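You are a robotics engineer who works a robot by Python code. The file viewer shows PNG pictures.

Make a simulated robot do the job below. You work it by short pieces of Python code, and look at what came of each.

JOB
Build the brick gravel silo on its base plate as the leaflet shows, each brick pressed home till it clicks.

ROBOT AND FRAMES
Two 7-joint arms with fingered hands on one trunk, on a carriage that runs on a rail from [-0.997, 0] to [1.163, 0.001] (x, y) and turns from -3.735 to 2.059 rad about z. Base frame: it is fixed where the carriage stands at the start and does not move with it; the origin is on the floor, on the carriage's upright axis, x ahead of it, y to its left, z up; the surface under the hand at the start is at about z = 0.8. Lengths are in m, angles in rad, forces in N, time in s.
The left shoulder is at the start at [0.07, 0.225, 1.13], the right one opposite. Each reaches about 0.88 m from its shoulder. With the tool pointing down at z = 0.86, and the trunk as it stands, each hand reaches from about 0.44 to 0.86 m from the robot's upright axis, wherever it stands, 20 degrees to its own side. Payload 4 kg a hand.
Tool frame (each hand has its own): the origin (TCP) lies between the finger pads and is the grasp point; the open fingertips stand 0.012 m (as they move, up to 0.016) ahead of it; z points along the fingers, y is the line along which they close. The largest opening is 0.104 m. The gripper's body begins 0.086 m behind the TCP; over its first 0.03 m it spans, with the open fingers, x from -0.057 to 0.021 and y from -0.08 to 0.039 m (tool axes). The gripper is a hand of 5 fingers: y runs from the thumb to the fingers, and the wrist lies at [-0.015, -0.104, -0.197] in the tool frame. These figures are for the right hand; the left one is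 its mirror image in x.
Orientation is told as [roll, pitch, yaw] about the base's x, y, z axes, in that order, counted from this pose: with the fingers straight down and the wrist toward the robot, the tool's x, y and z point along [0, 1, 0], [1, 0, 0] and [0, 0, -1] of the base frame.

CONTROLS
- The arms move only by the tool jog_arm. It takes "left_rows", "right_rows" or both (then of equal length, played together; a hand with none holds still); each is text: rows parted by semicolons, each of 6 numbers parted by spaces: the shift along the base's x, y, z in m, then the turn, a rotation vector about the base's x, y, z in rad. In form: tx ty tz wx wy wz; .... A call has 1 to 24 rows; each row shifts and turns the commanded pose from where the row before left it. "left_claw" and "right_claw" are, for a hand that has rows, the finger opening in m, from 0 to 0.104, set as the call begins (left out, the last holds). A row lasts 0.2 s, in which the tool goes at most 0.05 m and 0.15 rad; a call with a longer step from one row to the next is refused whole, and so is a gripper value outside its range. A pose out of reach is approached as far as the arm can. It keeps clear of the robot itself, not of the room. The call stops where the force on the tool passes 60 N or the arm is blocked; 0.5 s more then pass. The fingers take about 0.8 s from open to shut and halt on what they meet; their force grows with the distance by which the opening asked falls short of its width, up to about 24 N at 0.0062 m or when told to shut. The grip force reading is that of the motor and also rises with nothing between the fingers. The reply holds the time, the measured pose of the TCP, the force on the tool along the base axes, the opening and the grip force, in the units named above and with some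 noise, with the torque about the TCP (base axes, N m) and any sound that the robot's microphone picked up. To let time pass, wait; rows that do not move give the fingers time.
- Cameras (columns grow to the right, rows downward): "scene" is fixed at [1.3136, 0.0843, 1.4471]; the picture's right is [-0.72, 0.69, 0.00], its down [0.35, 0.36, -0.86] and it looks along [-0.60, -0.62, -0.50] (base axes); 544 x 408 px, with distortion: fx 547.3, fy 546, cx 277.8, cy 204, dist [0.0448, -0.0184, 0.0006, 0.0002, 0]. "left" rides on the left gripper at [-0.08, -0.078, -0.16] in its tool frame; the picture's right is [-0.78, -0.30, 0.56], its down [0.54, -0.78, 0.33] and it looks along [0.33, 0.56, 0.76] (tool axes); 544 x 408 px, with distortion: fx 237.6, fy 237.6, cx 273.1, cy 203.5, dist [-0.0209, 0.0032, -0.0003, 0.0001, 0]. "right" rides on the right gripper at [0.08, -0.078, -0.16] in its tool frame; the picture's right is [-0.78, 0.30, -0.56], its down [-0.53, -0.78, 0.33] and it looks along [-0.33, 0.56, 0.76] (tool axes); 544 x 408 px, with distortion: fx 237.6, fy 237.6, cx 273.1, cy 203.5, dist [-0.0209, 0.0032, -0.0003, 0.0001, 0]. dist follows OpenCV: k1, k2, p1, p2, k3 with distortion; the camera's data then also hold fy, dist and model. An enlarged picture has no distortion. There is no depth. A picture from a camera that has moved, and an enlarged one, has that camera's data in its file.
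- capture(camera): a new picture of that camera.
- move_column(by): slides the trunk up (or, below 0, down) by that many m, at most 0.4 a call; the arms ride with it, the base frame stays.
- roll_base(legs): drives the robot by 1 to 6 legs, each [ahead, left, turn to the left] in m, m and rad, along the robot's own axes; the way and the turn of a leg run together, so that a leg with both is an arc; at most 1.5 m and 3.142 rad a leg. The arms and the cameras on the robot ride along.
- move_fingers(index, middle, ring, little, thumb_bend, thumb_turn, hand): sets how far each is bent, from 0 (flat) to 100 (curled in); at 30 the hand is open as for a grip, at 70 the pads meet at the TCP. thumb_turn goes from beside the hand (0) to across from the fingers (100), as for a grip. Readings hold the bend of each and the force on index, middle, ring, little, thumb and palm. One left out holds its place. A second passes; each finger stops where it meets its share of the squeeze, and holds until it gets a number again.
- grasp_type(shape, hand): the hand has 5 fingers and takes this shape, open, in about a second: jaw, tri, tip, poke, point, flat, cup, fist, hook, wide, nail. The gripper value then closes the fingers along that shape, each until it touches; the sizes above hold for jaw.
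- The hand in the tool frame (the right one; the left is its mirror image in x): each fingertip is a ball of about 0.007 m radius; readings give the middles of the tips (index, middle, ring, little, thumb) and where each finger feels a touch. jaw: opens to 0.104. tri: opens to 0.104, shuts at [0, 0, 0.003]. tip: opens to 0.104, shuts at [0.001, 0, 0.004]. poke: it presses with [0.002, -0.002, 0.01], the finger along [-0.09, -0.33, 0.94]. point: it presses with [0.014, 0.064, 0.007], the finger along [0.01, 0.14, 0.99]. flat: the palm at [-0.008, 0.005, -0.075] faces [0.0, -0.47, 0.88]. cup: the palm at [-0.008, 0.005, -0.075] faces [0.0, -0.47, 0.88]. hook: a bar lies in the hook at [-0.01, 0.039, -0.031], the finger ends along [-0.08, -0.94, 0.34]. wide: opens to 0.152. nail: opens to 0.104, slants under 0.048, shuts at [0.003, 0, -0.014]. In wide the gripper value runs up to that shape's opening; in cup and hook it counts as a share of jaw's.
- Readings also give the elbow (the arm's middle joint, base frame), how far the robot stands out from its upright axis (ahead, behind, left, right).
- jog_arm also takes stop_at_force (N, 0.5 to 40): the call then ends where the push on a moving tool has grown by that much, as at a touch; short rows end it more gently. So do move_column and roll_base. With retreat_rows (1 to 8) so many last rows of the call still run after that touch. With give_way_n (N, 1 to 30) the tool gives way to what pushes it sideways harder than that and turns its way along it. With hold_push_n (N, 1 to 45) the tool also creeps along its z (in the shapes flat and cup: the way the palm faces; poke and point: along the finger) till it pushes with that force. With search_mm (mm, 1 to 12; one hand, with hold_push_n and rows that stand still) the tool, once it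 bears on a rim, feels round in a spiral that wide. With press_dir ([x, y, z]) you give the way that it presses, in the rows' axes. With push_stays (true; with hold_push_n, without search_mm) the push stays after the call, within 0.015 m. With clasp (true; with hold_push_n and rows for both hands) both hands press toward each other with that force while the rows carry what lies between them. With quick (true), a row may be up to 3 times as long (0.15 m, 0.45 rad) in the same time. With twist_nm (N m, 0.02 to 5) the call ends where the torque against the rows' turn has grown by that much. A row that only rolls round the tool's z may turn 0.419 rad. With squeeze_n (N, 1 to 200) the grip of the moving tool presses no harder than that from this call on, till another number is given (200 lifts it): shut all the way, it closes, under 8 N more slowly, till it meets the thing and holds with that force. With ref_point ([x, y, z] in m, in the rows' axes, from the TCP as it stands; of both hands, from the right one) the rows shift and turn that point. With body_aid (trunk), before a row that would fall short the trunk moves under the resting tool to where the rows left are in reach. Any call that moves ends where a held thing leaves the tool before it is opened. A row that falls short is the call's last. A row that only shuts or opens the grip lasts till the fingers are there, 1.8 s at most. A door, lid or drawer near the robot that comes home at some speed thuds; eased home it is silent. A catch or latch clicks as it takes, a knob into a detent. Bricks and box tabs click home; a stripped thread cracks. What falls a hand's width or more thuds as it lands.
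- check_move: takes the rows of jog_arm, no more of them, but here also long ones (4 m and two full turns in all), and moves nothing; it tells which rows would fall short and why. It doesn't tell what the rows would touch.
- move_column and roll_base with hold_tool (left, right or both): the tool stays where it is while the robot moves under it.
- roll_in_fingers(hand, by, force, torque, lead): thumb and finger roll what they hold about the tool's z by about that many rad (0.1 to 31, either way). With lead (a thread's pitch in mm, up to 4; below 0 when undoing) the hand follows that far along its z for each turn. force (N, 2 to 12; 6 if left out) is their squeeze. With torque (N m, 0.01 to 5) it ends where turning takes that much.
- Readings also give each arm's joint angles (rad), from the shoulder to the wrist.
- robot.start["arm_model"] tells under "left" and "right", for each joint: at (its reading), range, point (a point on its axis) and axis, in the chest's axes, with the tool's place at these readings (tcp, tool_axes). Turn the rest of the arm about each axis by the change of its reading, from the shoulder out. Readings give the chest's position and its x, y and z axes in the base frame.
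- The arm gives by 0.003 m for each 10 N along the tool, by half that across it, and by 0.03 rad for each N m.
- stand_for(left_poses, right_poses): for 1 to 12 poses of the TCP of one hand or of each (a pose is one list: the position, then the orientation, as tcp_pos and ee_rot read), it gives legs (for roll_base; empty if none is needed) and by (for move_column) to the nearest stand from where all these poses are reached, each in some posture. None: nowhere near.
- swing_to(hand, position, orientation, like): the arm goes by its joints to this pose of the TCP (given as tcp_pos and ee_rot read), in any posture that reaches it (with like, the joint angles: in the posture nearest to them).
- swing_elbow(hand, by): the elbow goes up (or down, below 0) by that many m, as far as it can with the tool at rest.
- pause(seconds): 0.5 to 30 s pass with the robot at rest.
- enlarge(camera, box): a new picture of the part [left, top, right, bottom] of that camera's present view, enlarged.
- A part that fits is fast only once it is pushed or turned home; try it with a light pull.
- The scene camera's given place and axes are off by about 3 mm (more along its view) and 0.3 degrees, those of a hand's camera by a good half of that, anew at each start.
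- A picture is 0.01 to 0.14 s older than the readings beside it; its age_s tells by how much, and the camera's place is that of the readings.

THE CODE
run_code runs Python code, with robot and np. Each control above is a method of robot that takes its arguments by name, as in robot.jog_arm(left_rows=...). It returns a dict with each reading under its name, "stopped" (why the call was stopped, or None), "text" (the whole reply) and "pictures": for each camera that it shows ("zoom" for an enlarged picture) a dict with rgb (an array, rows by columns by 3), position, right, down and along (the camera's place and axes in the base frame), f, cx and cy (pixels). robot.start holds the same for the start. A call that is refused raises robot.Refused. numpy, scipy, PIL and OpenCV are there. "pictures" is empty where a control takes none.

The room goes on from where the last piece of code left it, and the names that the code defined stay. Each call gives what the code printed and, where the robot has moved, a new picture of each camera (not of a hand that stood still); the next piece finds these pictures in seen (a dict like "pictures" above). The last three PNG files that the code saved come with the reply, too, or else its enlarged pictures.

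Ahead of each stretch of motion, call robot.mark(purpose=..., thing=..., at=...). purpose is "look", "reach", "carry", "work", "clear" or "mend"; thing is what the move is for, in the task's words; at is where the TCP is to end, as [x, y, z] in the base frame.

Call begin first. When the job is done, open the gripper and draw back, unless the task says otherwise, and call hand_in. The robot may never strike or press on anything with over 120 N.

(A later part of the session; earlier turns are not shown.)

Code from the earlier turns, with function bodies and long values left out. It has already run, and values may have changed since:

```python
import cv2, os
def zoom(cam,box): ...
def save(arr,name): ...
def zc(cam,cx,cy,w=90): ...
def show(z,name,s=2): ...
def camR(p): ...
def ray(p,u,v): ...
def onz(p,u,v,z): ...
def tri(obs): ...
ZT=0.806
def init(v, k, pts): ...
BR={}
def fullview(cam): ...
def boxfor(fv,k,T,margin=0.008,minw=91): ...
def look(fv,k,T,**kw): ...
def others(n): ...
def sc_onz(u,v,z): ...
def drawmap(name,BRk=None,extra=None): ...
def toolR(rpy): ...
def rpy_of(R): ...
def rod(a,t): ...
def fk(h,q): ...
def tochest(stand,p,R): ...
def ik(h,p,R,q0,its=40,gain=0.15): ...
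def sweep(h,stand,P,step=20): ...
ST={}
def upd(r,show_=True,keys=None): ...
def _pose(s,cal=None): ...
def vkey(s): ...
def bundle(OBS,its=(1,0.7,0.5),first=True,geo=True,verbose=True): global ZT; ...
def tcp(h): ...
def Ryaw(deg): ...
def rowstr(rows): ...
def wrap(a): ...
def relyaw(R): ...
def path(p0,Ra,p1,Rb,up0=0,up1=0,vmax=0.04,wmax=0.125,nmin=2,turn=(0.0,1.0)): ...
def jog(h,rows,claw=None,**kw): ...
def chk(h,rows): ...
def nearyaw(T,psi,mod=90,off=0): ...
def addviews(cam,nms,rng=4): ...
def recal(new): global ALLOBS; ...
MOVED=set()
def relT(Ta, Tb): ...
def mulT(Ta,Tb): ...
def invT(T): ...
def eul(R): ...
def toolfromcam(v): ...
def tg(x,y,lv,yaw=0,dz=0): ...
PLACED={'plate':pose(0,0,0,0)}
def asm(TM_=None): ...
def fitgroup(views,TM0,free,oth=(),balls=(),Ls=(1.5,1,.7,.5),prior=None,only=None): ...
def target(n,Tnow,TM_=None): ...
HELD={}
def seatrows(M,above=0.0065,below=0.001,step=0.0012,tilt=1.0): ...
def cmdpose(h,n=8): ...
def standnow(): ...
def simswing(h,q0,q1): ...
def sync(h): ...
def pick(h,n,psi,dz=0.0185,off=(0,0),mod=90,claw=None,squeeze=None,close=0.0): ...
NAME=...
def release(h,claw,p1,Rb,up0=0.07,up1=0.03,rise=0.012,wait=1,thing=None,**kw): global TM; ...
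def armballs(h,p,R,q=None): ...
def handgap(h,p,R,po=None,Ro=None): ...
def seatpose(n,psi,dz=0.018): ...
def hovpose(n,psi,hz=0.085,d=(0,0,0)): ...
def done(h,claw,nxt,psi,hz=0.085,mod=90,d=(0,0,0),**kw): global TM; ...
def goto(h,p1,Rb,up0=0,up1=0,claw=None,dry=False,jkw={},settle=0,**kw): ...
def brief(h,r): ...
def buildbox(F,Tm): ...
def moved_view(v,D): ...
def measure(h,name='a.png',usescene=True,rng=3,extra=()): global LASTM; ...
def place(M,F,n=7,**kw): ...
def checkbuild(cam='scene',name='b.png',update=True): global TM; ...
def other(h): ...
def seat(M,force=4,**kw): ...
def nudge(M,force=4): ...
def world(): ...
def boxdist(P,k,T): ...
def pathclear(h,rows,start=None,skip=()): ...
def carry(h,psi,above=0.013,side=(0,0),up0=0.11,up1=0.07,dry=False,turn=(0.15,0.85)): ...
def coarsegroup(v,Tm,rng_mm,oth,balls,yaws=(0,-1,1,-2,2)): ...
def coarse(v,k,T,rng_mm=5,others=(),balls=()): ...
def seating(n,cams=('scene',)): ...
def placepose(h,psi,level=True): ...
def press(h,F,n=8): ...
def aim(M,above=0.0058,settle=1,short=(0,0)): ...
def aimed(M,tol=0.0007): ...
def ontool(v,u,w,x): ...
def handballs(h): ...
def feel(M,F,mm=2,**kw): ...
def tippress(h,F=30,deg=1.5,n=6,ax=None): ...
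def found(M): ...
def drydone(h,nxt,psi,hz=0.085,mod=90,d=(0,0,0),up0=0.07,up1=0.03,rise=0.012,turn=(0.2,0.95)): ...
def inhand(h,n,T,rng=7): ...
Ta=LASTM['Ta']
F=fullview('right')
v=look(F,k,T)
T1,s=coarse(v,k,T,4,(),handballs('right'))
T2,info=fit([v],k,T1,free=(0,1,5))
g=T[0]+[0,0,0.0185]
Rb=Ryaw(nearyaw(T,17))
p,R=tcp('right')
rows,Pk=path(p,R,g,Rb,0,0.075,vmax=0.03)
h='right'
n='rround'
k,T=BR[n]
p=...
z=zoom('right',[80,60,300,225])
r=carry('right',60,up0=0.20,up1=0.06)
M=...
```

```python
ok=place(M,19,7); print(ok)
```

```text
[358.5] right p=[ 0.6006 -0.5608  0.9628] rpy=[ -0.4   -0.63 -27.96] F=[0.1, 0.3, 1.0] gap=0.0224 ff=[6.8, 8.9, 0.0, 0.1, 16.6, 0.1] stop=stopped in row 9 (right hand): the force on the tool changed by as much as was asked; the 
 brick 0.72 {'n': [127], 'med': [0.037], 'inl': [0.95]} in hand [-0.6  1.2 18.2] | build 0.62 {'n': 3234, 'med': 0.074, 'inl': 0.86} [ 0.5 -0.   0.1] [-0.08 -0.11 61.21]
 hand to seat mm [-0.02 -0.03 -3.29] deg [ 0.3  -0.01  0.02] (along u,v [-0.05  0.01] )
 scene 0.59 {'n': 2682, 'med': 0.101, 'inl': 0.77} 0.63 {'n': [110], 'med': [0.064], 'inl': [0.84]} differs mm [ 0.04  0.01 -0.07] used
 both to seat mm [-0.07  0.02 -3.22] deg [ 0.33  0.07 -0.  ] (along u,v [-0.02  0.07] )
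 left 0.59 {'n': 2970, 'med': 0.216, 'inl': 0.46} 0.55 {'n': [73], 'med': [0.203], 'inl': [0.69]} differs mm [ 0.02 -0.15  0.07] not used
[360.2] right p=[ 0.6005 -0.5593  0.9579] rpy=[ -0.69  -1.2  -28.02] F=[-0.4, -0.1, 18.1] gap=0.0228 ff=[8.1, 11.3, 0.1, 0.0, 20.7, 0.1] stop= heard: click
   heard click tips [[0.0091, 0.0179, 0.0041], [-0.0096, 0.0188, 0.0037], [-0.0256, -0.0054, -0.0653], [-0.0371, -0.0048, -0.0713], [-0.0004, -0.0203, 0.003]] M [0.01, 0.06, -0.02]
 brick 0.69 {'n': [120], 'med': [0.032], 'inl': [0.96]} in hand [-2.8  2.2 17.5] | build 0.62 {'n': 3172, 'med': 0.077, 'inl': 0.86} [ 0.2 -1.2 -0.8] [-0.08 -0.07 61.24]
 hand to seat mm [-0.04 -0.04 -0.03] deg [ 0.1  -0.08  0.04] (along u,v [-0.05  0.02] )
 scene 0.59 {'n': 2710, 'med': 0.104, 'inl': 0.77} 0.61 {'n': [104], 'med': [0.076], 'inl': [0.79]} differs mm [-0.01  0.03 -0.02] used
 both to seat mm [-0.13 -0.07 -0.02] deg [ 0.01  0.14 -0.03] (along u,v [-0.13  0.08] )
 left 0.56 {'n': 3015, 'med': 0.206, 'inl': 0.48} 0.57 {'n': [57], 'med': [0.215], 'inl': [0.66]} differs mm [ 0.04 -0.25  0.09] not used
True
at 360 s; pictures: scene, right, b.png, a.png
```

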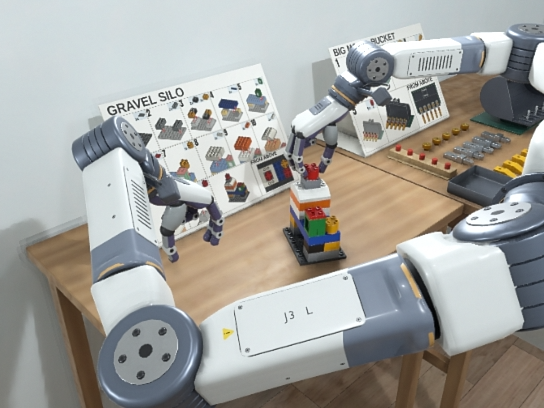

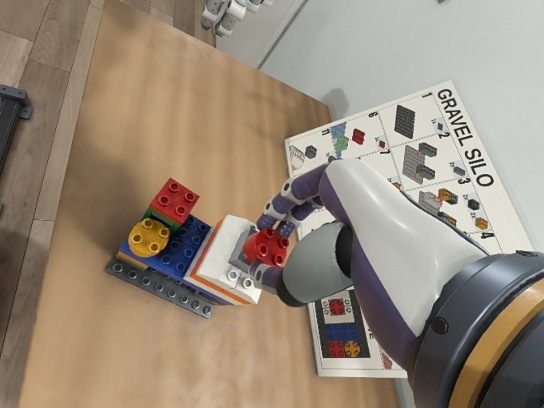

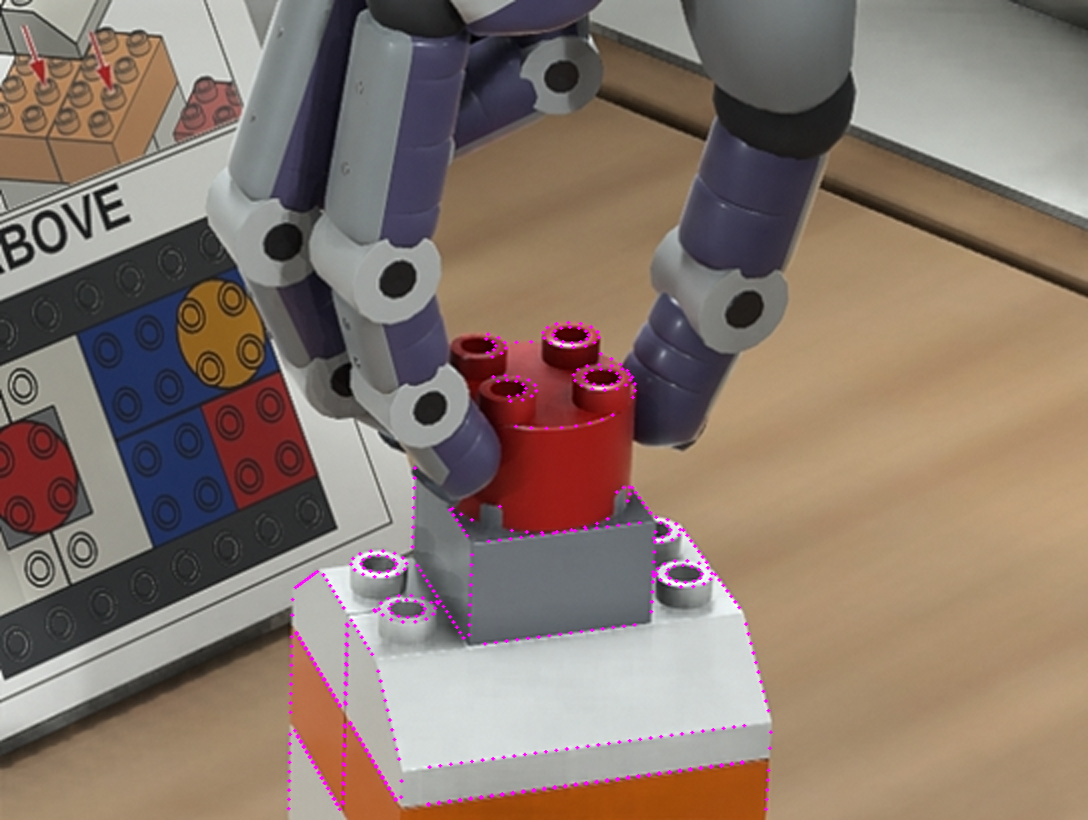

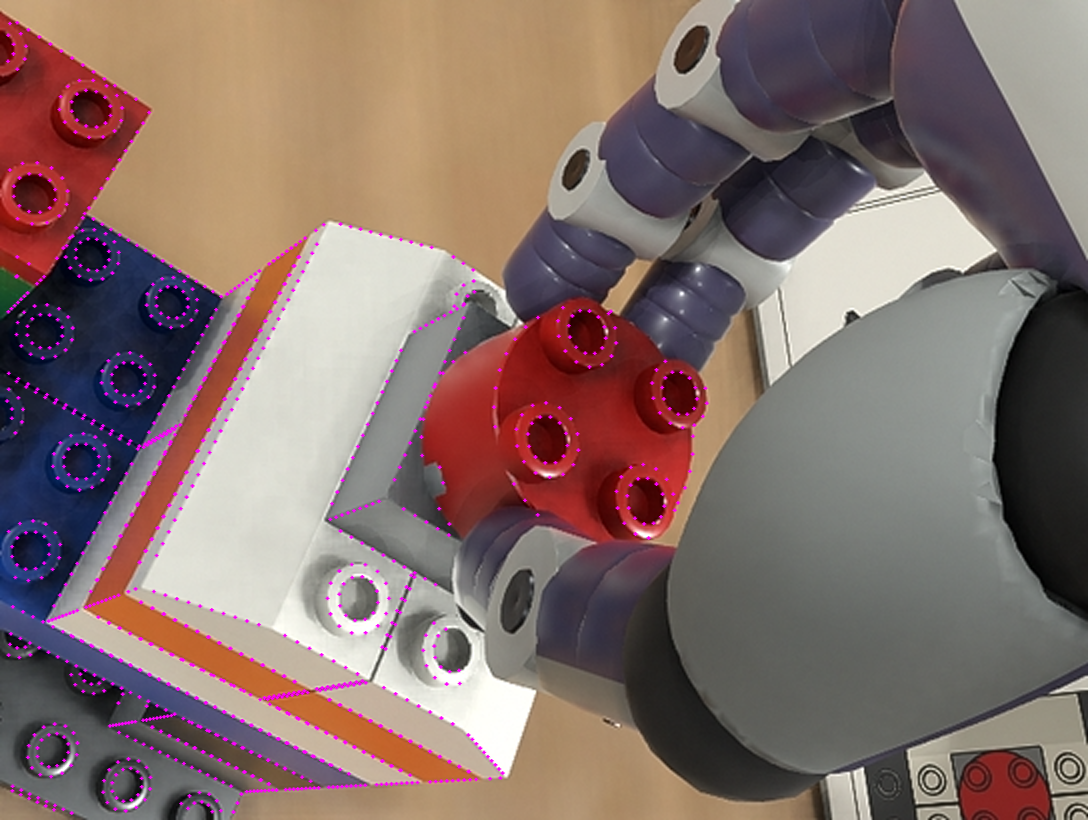

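```python
n='rround'; PLACED[n]=relT(LASTM['Ta'],LASTM['Tt']); Ta=LASTM['Ta']; TM=(np.r_[Ta[0][:2],ZT],Rz(yawof(Ta[1])))
p1=np.array([0.41,-0.50,0.99]); R1=Ryaw(55-90)
p,R=tcp('right'); rows,_=path(p+[0,0,0.012],R,p1,R1,0.10,0); keep=HELD['right']; HELD['right']=None
print(pathclear('right',rows,start=(p+[0,0,0.012],R))); HELD['right']=keep; t=chk('right',rows); print(t)
if 'every row' in t:
    r=release('right',0.064,p1,R1,up0=0.10,up1=0.0)
    checkbuild('scene')
    for n in list(PLACED):
        if n!='plate':
            try: seating(n,('scene','right'))
            except Exception as e: print(n,'failed',e)
```

```text
hand-rround:-3 hand-rround:12 hand-rround:35 hand-rround:50 hand-rround:65 hand-rround:85 hand-rround:108 hand-rround:129 hand-rround:144
every row is in reach
right fingertips at the last pose, as now bent (base frame): [[0.429, -0.504, 0.963], [0.419, -0.52, 0.962], [0.391, -0.52, 1.032], [0.384, -0.53, 1.037], [0.393, -0.49, 0.964]]
   commanded minus measured mm [ -0.7  -1.3 -11.4] F 18.1
[363.0] right p=[ 0.4096 -0.4991  0.9909] rpy=[ -0.23  -0.17 -35.29] F=[-0.1, 0.4, 0.3] gap=0.0649 ff=[0.0, 0.0, 0.1, 0.1, 0.0, 0.1] stop=
   off by mm [-0.4  0.9  0.9] deg [-0.29 -0.01 -0.29] q [1.649, 1.223, -1.511, 1.984, 1.77, -1.044, -0.206]
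 build from scene 0.56 {'n': 2378, 'med': 0.122, 'inl': 0.7} shift mm [-0.95  1.08  0.  ] at [ 0.616  -0.5339  0.8005] yaw 61.07 ok
   scene 0.57 {'n': 4100, 'med': 0.107, 'inl': 0.76}
   right 0.57 {'n': 3678, 'med': 0.11, 'inl': 0.73}
 seating grey1 {'n': [53, 62], 'med': [0.036, 0.055], 'inl': [0.96, 0.82]} corner heights mm [0.37, 0.29, 0.35, 0.28]
   scene 0.56 {'n': 3592, 'med': 0.109, 'inl': 0.76}
   right 0.56 {'n': 3928, 'med': 0.107, 'inl': 0.74}
 seating grey2 {'n': [119, 66], 'med': [0.094, 0.121], 'inl': [0.9, 0.87]} corner heights mm [0.42, 0.24, 0.31, 0.13]
   scene 0.56 {'n': 4073, 'med': 0.113, 'inl': 0.75}
   right 0.57 {'n': 3715, 'med': 0.111, 'inl': 0.72}
 seating yellow1 {'n': [52], 'med': [0.028], 'inl': [1.0]} corner heights mm [0.3, 0.15, 0.36, 0.21]
   scene 0.57 {'n': 4151, 'med': 0.112, 'inl': 0.75}
   right 0.56 {'n': 3407, 'med': 0.119, 'inl': 0.7}
 seating black2 {'n': [54], 'med': [0.027], 'inl': [0.98]} corner heights mm [0.2, 0.24, 0.22, 0.26]
   scene 0.56 {'n': 3863, 'med': 0.114, 'inl': 0.76}
   right 0.56 {'n': 3734, 'med': 0.123, 'inl': 0.7}
 seating black1 {'n': [84], 'med': [0.04], 'inl': [0.87]} corner heights mm [0.15, -0.25, 0.22, -0.18]
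   scene 0.57 {'n': 3992, 'med': 0.112, 'inl': 0.76}
   right 0.57 {'n': 3711, 'med': 0.113, 'inl': 0.72}
 seating yellow2 {'n': [48, 54], 'med': [0.06, 0.036], 'inl': [1.0, 0.95]} corner heights mm [0.24, 0.17, -0.04, -0.1]
   scene 0.57 {'n': 4097, 'med': 0.106, 'inl': 0.77}
   right 0.56 {'n': 4352, 'med': 0.11, 'inl': 0.73}
 seating blue2 {'n': [70, 270], 'med': [0.118, 0.091], 'inl': [0.89, 0.94]} corner heights mm [-0.15, -0.02, -0.1, 0.03]
   scene 0.56 {'n': 3832, 'med': 0.108, 'inl': 0.76}
   right 0.58 {'n': 4480, 'med': 0.106, 'inl': 0.75}
 seating blue1 {'n': [191, 130], 'med': [0.077, 0.078], 'inl': [0.91, 0.94]} corner heights mm [-0.09, -0.08, 0.03, 0.04]
   scene 0.56 {'n': 4008, 'med': 0.108, 'inl': 0.75}
   right 0.57 {'n': 3389, 'med': 0.116, 'inl': 0.72}
 seating win1 {'n': [79, 39], 'med': [0.042, 0.104], 'inl': [1.0, 0.52]} corner heights mm [-0.11, -0.11, 0.03, 0.03]
   scene 0.57 {'n': 4111, 'med': 0.108, 'inl': 0.76}
   right 0.57 {'n': 3423, 'med': 0.113, 'inl': 0.74}
 seating win2 {'n': [52, 74], 'med': [0.106, 0.131], 'inl': [0.85, 0.74]} corner heights mm [0.36, 0.36, 0.39, 0.39]
   scene 0.58 {'n': 3758, 'med': 0.1, 'inl': 0.78}
   right 0.57 {'n': 2810, 'med': 0.119, 'inl': 0.71}
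 seating redplate {'n': [193, 194], 'med': [0.082, 0.06], 'inl': [0.94, 0.96]} corner heights mm [-0.19, 0.35, -0.19, 0.34]
   scene 0.58 {'n': 3959, 'med': 0.107, 'inl': 0.76}
   right 0.57 {'n': 3544, 'med': 0.122, 'inl': 0.7}
 seating yround {'n': [116, 149], 'med': [0.054, 0.062], 'inl': [0.92, 0.97]} corner heights mm [-0.02, -0.09, -0.17, -0.24]
   scene 0.56 {'n': 3771, 'med': 0.11, 'inl': 0.74}
   right 0.56 {'n': 4147, 'med': 0.108, 'inl': 0.74}
 seating white2 {'n': [87, 46], 'med': [0.053, 0.049], 'inl': [1.0, 0.92]} corner heights mm [0.01, -0.17, 0.13, -0.05]
   scene 0.57 {'n': 3869, 'med': 0.109, 'inl': 0.75}
   right 0.56 {'n': 4151, 'med': 0.105, 'inl': 0.75}
 seating white1 {'n': [17, 115], 'med': [0.067, 0.036], 'inl': [1.0, 0.92]} corner heights mm [-0.33, 0.03, -0.18, 0.17]
   scene 0.57 {'n': 3579, 'med': 0.11, 'inl': 0.75}
   right 0.57 {'n': 4062, 'med': 0.104, 'inl': 0.74}
 seating orange1 {'n': [48, 48], 'med': [0.035, 0.046], 'inl': [0.9, 1.0]} corner heights mm [0.12, 0.21, 0.08, 0.17]
   scene 0.57 {'n': 3648, 'med': 0.11, 'inl': 0.75}
   right 0.57 {'n': 4251, 'med': 0.111, 'inl': 0.73}
 seating orange2 {'n': [100, 117], 'med': [0.053, 0.04], 'inl': [0.98, 0.95]} corner heights mm [0.15, 0.19, 0.01, 0.05]
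   scene 0.57 {'n': 3229, 'med': 0.113, 'inl': 0.75}
   right 0.56 {'n': 3833, 'med': 0.107, 'inl': 0.74}
 seating slope2 {'n': [91, 112], 'med': [0.093, 0.108], 'inl': [0.89, 1.0]} corner heights mm [-0.01, -0.12, -0.08, -0.18]
   scene 0.57 {'n': 3292, 'med': 0.114, 'inl': 0.73}
   right 0.55 {'n': 4027, 'med': 0.111, 'inl': 0.74}
 seating slope1 {'n': [177, 126], 'med': [0.056, 0.063], 'inl': [0.98, 0.8]} corner heights mm [-0.13, -0.09, -0.23, -0.19]
   scene 0.57 {'n': 3070, 'med': 0.109, 'inl': 0.75}
   right 0.57 {'n': 3507, 'med': 0.113, 'inl': 0.72}
 seating grey22 {'n': [95, 92], 'med': [0.097, 0.093], 'inl': [0.93, 0.91]} corner heights mm [0.25, 0.11, 0.18, 0.03]
   scene 0.59 {'n': 2725, 'med': 0.102, 'inl': 0.78}
   right 0.58 {'n': 3197, 'med': 0.104, 'inl': 0.76}
 seating rround {'n': [146, 147], 'med': [0.055, 0.07], 'inl': [0.9, 0.92]} corner heights mm [-0.03, -0.02, -0.06, -0.05]
at 363 s; pictures: scene, right, b.png
```

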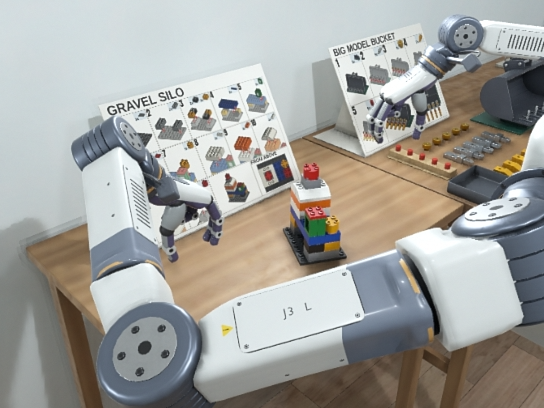

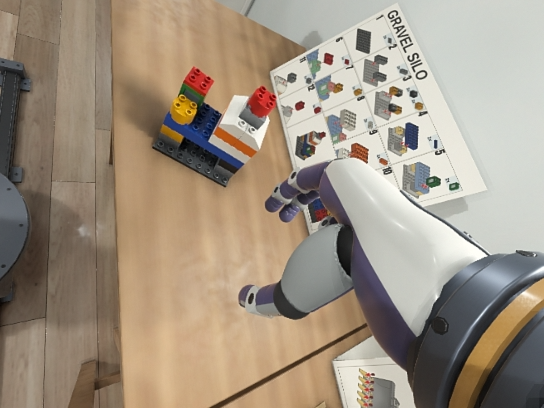

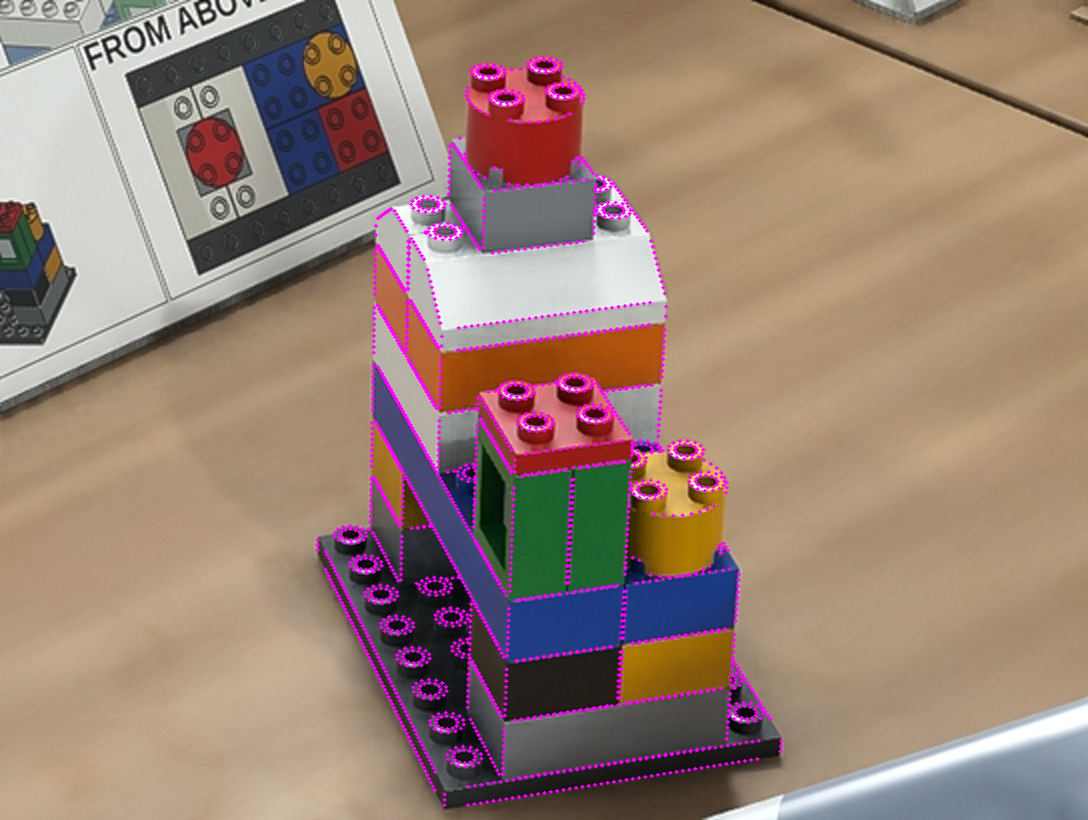

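```python
print(PLACED['redplate'],PLACED['win1'],PLACED['win2'])
T=mulT(TM,PLACED['redplate'])
for cam,name in [('scene','a.png'),('right','b.png'),('left','c.png')]:
    F=fullview(cam); uv=F.proj(T[0]+[0,0,-0.005])[0]; z=zc(cam,uv[0],uv[1],90 if cam!='scene' else 90)
    im=z['rgb']; hh,ww=im.shape[:2]; c=im[hh//2-102:hh//2+102,ww//2-136:ww//2+136]
    save(cv2.resize(c,None,fx=4,fy=4,interpolation=cv2.INTER_CUBIC),name)
```

```text
(array([ 0.048 , -0.016 ,  0.1024]), array([[1., 0., 0.],
       [0., 1., 0.],
       [0., 0., 1.]])) (array([ 0.048, -0.024,  0.064]), array([[-1.,  0., -0.],
       [-0., -1., -0.],
       [ 0.,  0.,  1.]])) (array([ 0.048, -0.008,  0.064]), array([[ 1.,  0., -0.],
       [ 0.,  1., -0.],
       [-0., -0.,  1.]]))
at 363 s; pictures: a.png, b.png, c.png
```

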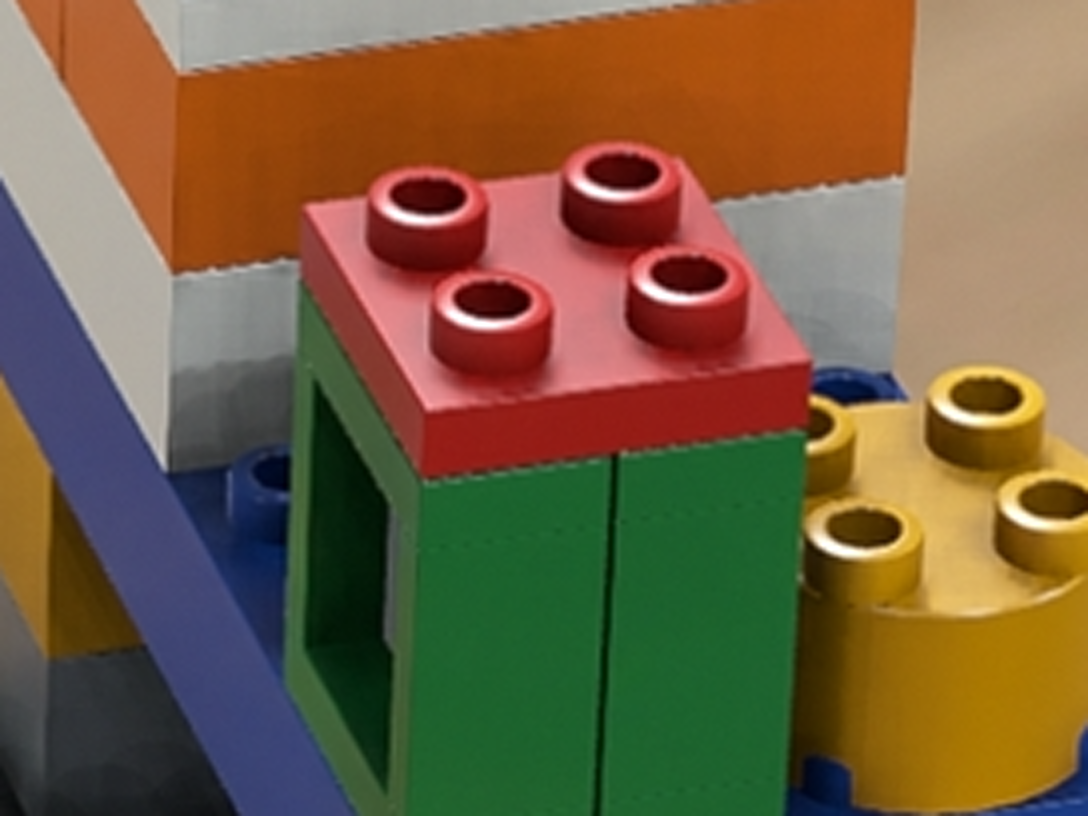

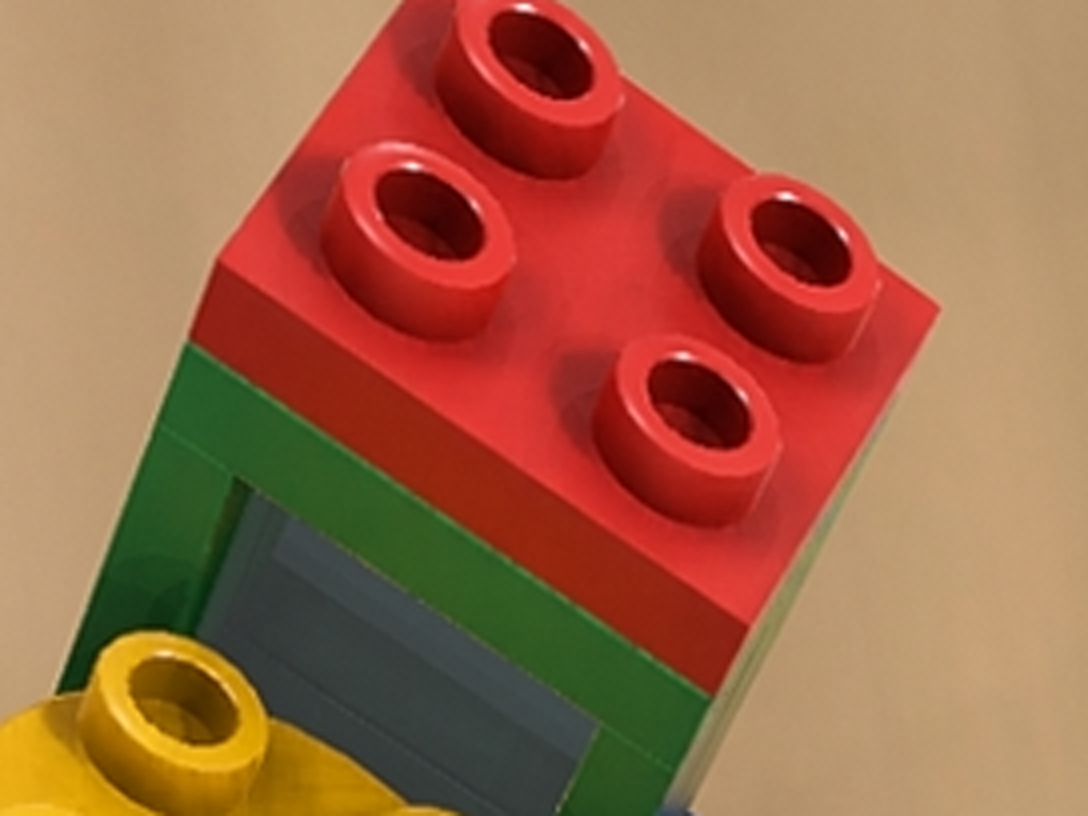

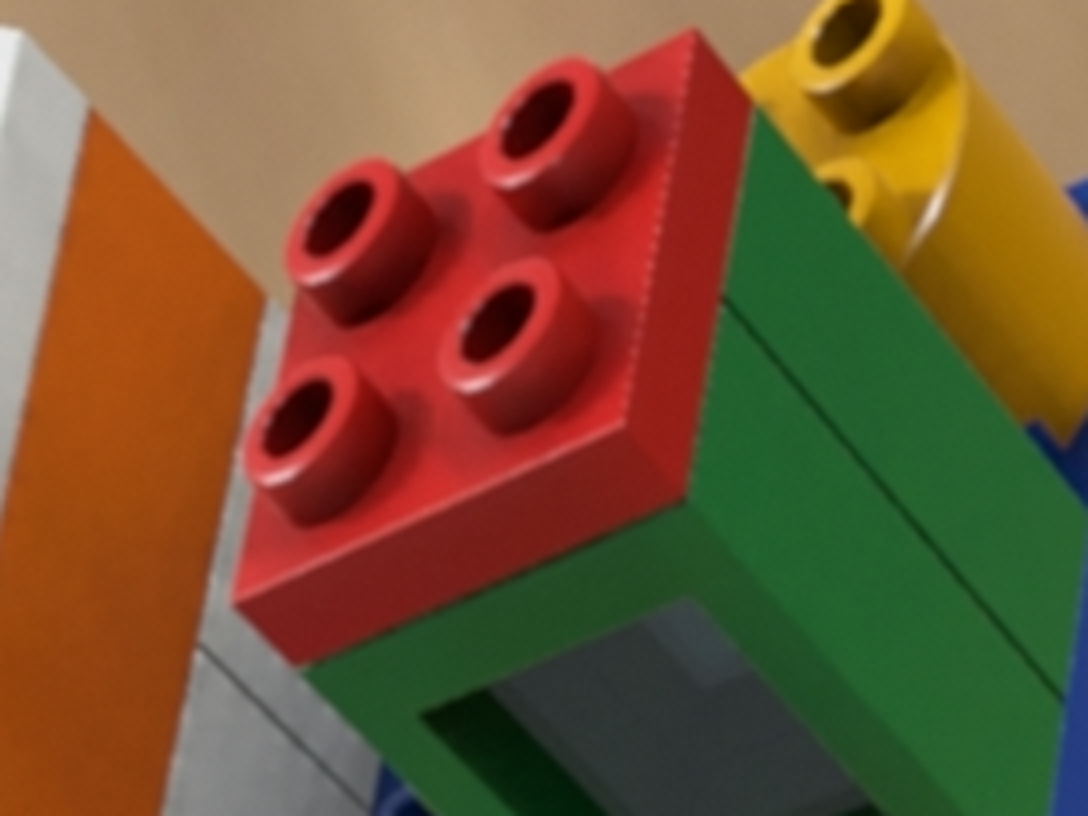

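```python
def edgeoff(v,A,B,n=40,L=2.5):
    s=np.linspace(0.08,0.92,n); W=A[None]+(B-A)[None]*s[:,None]; uv=v.proj(W); up=v.proj(W+[0,0,0.001])-uv
    t=uv[-1]-uv[0]; t/=np.linalg.norm(t); nn=np.array([-t[1],t[0]]); k=(up@nn); ss=np.arange(-L-1,L+1.01,0.1)
    prof=0
    for o in (-1,0,1):
        Q=uv[:,None]+ss[None,:,None]*nn+o*t
        prof=prof+np.stack([map_coordinates(v.img()[c],[Q[...,1],Q[...,0]],order=3) for c in range(3)],-1)
    gr=np.linalg.norm(prof[:,10:]-prof[:,:-10],axis=2); s2=ss[5:-5]; w=gr**4; d=(w*s2).sum(1)/w.sum(1)/k
    p=np.polyfit(s,d,1); return round(p[1],2),round(p[0]+p[1],2),round(float(np.std(d-np.polyval(p,s))),2)
Wp=lambda x,y,z: TM[0]+TM[1]@np.array([x,y,z])*1e-3
for cam in ['scene','left']:
    F=fullview(cam); uv=F.proj(Wp(64,-10,85))[0]; v=View(zc(cam,uv[0],uv[1],90),cam)
    bs=[]; Tc,s=coarsegroup(v,TM,4,(),bs); Ta,i=fitgroup([v],Tc,range(6),(),bs,prior=[1,1,1,.1,.1,1],Ls=(1,.7,.5)); W2=lambda x,y,z: Ta[0]+Ta[1]@np.array([x,y,z])*1e-3
    print(cam,i)
    for nm,a,b in [('red top near',(63.8,-31.8,108.7),(63.8,-0.2,108.7)),('red bottom near',(63.8,-31.8,102.4),(63.8,-0.2,102.4)),('window foot near',(63.8,-31.8,64),(63.8,-0.2,64)),('blue foot near',(63.8,-31.8,44.8),(63.8,-0.2,44.8)),('red bottom left',(32.2,-31.8,102.4),(63.8,-31.8,102.4))]:
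        print('  ',nm,edgeoff(v,W2(*a),W2(*b)))
```

```text
scene {'n': 1875, 'med': 0.092, 'inl': 0.84}
   red top near (np.float64(-0.13), np.float64(-0.32), 0.06)
   red bottom near (np.float64(-0.09), np.float64(-0.17), 0.05)
   window foot near (np.float64(-0.12), np.float64(-0.17), 0.03)
   blue foot near (np.float64(-0.59), np.float64(-0.52), 0.04)
   red bottom left (np.float64(0.05), np.float64(0.57), 0.25)
left {'n': 1076, 'med': 0.11, 'inl': 0.78}
   red top near (np.float64(-0.03), np.float64(-0.34), 0.12)
   red bottom near (np.float64(0.06), np.float64(-0.1), 0.03)
   window foot near (np.float64(0.13), np.float64(0.11), 0.04)
   blue foot near (np.float64(-0.33), np.float64(-0.36), 0.02)
   red bottom left (np.float64(0.04), np.float64(0.06), 0.01)
at 363 s; pictures: 1485_zoom.png, 1487_zoom.png
```

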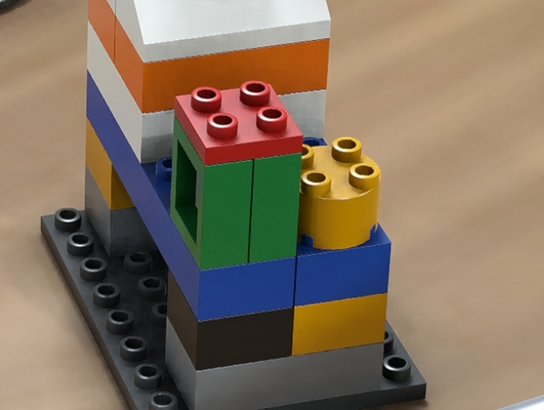

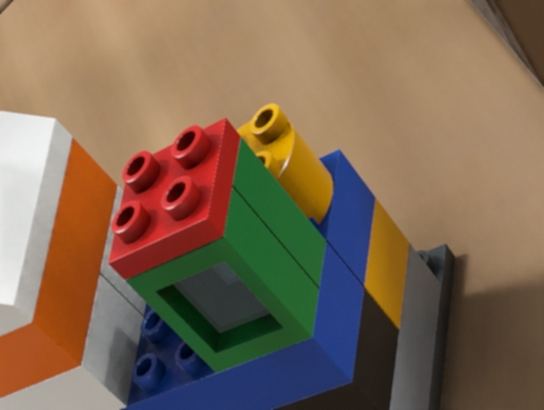

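```python
show(zoom('scene',[150,88,250,163]),'a.png'); show(zoom('scene',[210,140,360,270-17]),'b.png'); show(zoom('right',[140,55,340,205]),'c.png')
print(ST['left_finger_gap'],ST['right_finger_gap'],ST['left_tcp_pos'],ST['right_tcp_pos'])
```

```text
0.0555 0.0649 [0.9098, -0.5298, 0.9399] [0.4096, -0.4991, 0.9909]
at 363 s; pictures: a.png, b.png, c.png
```

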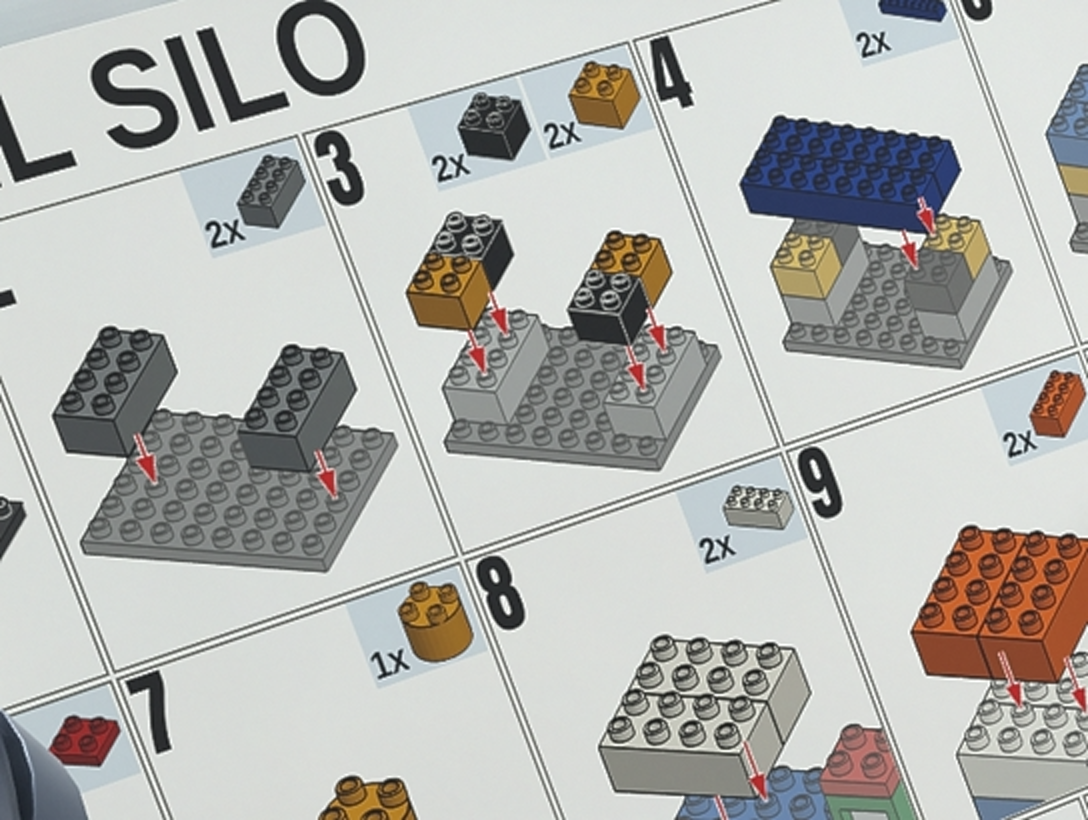

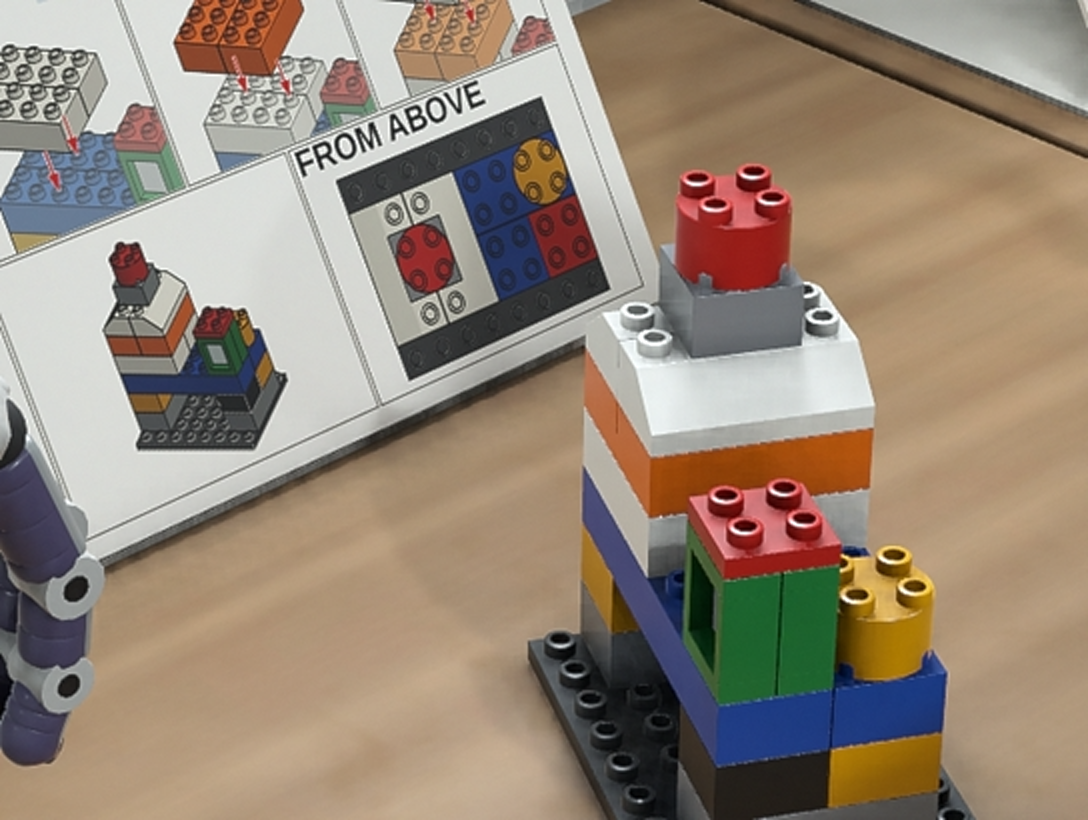

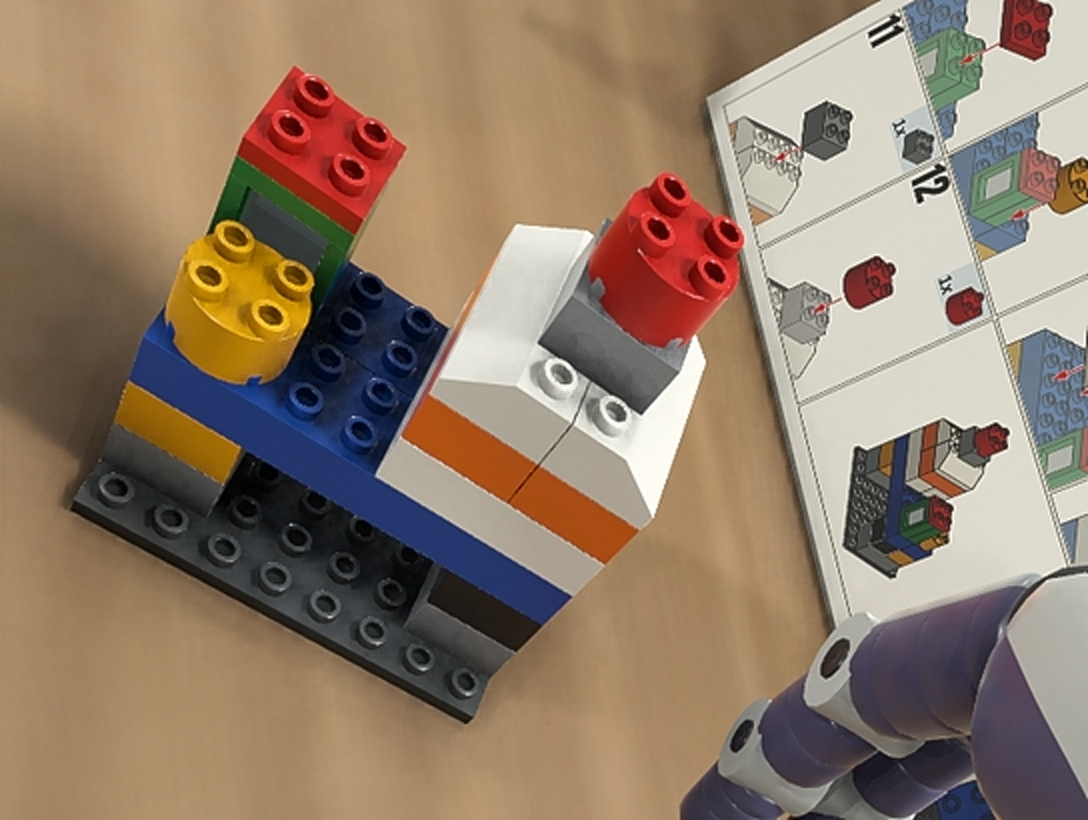

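Request:
hand_in()

```text
Handed in.
```

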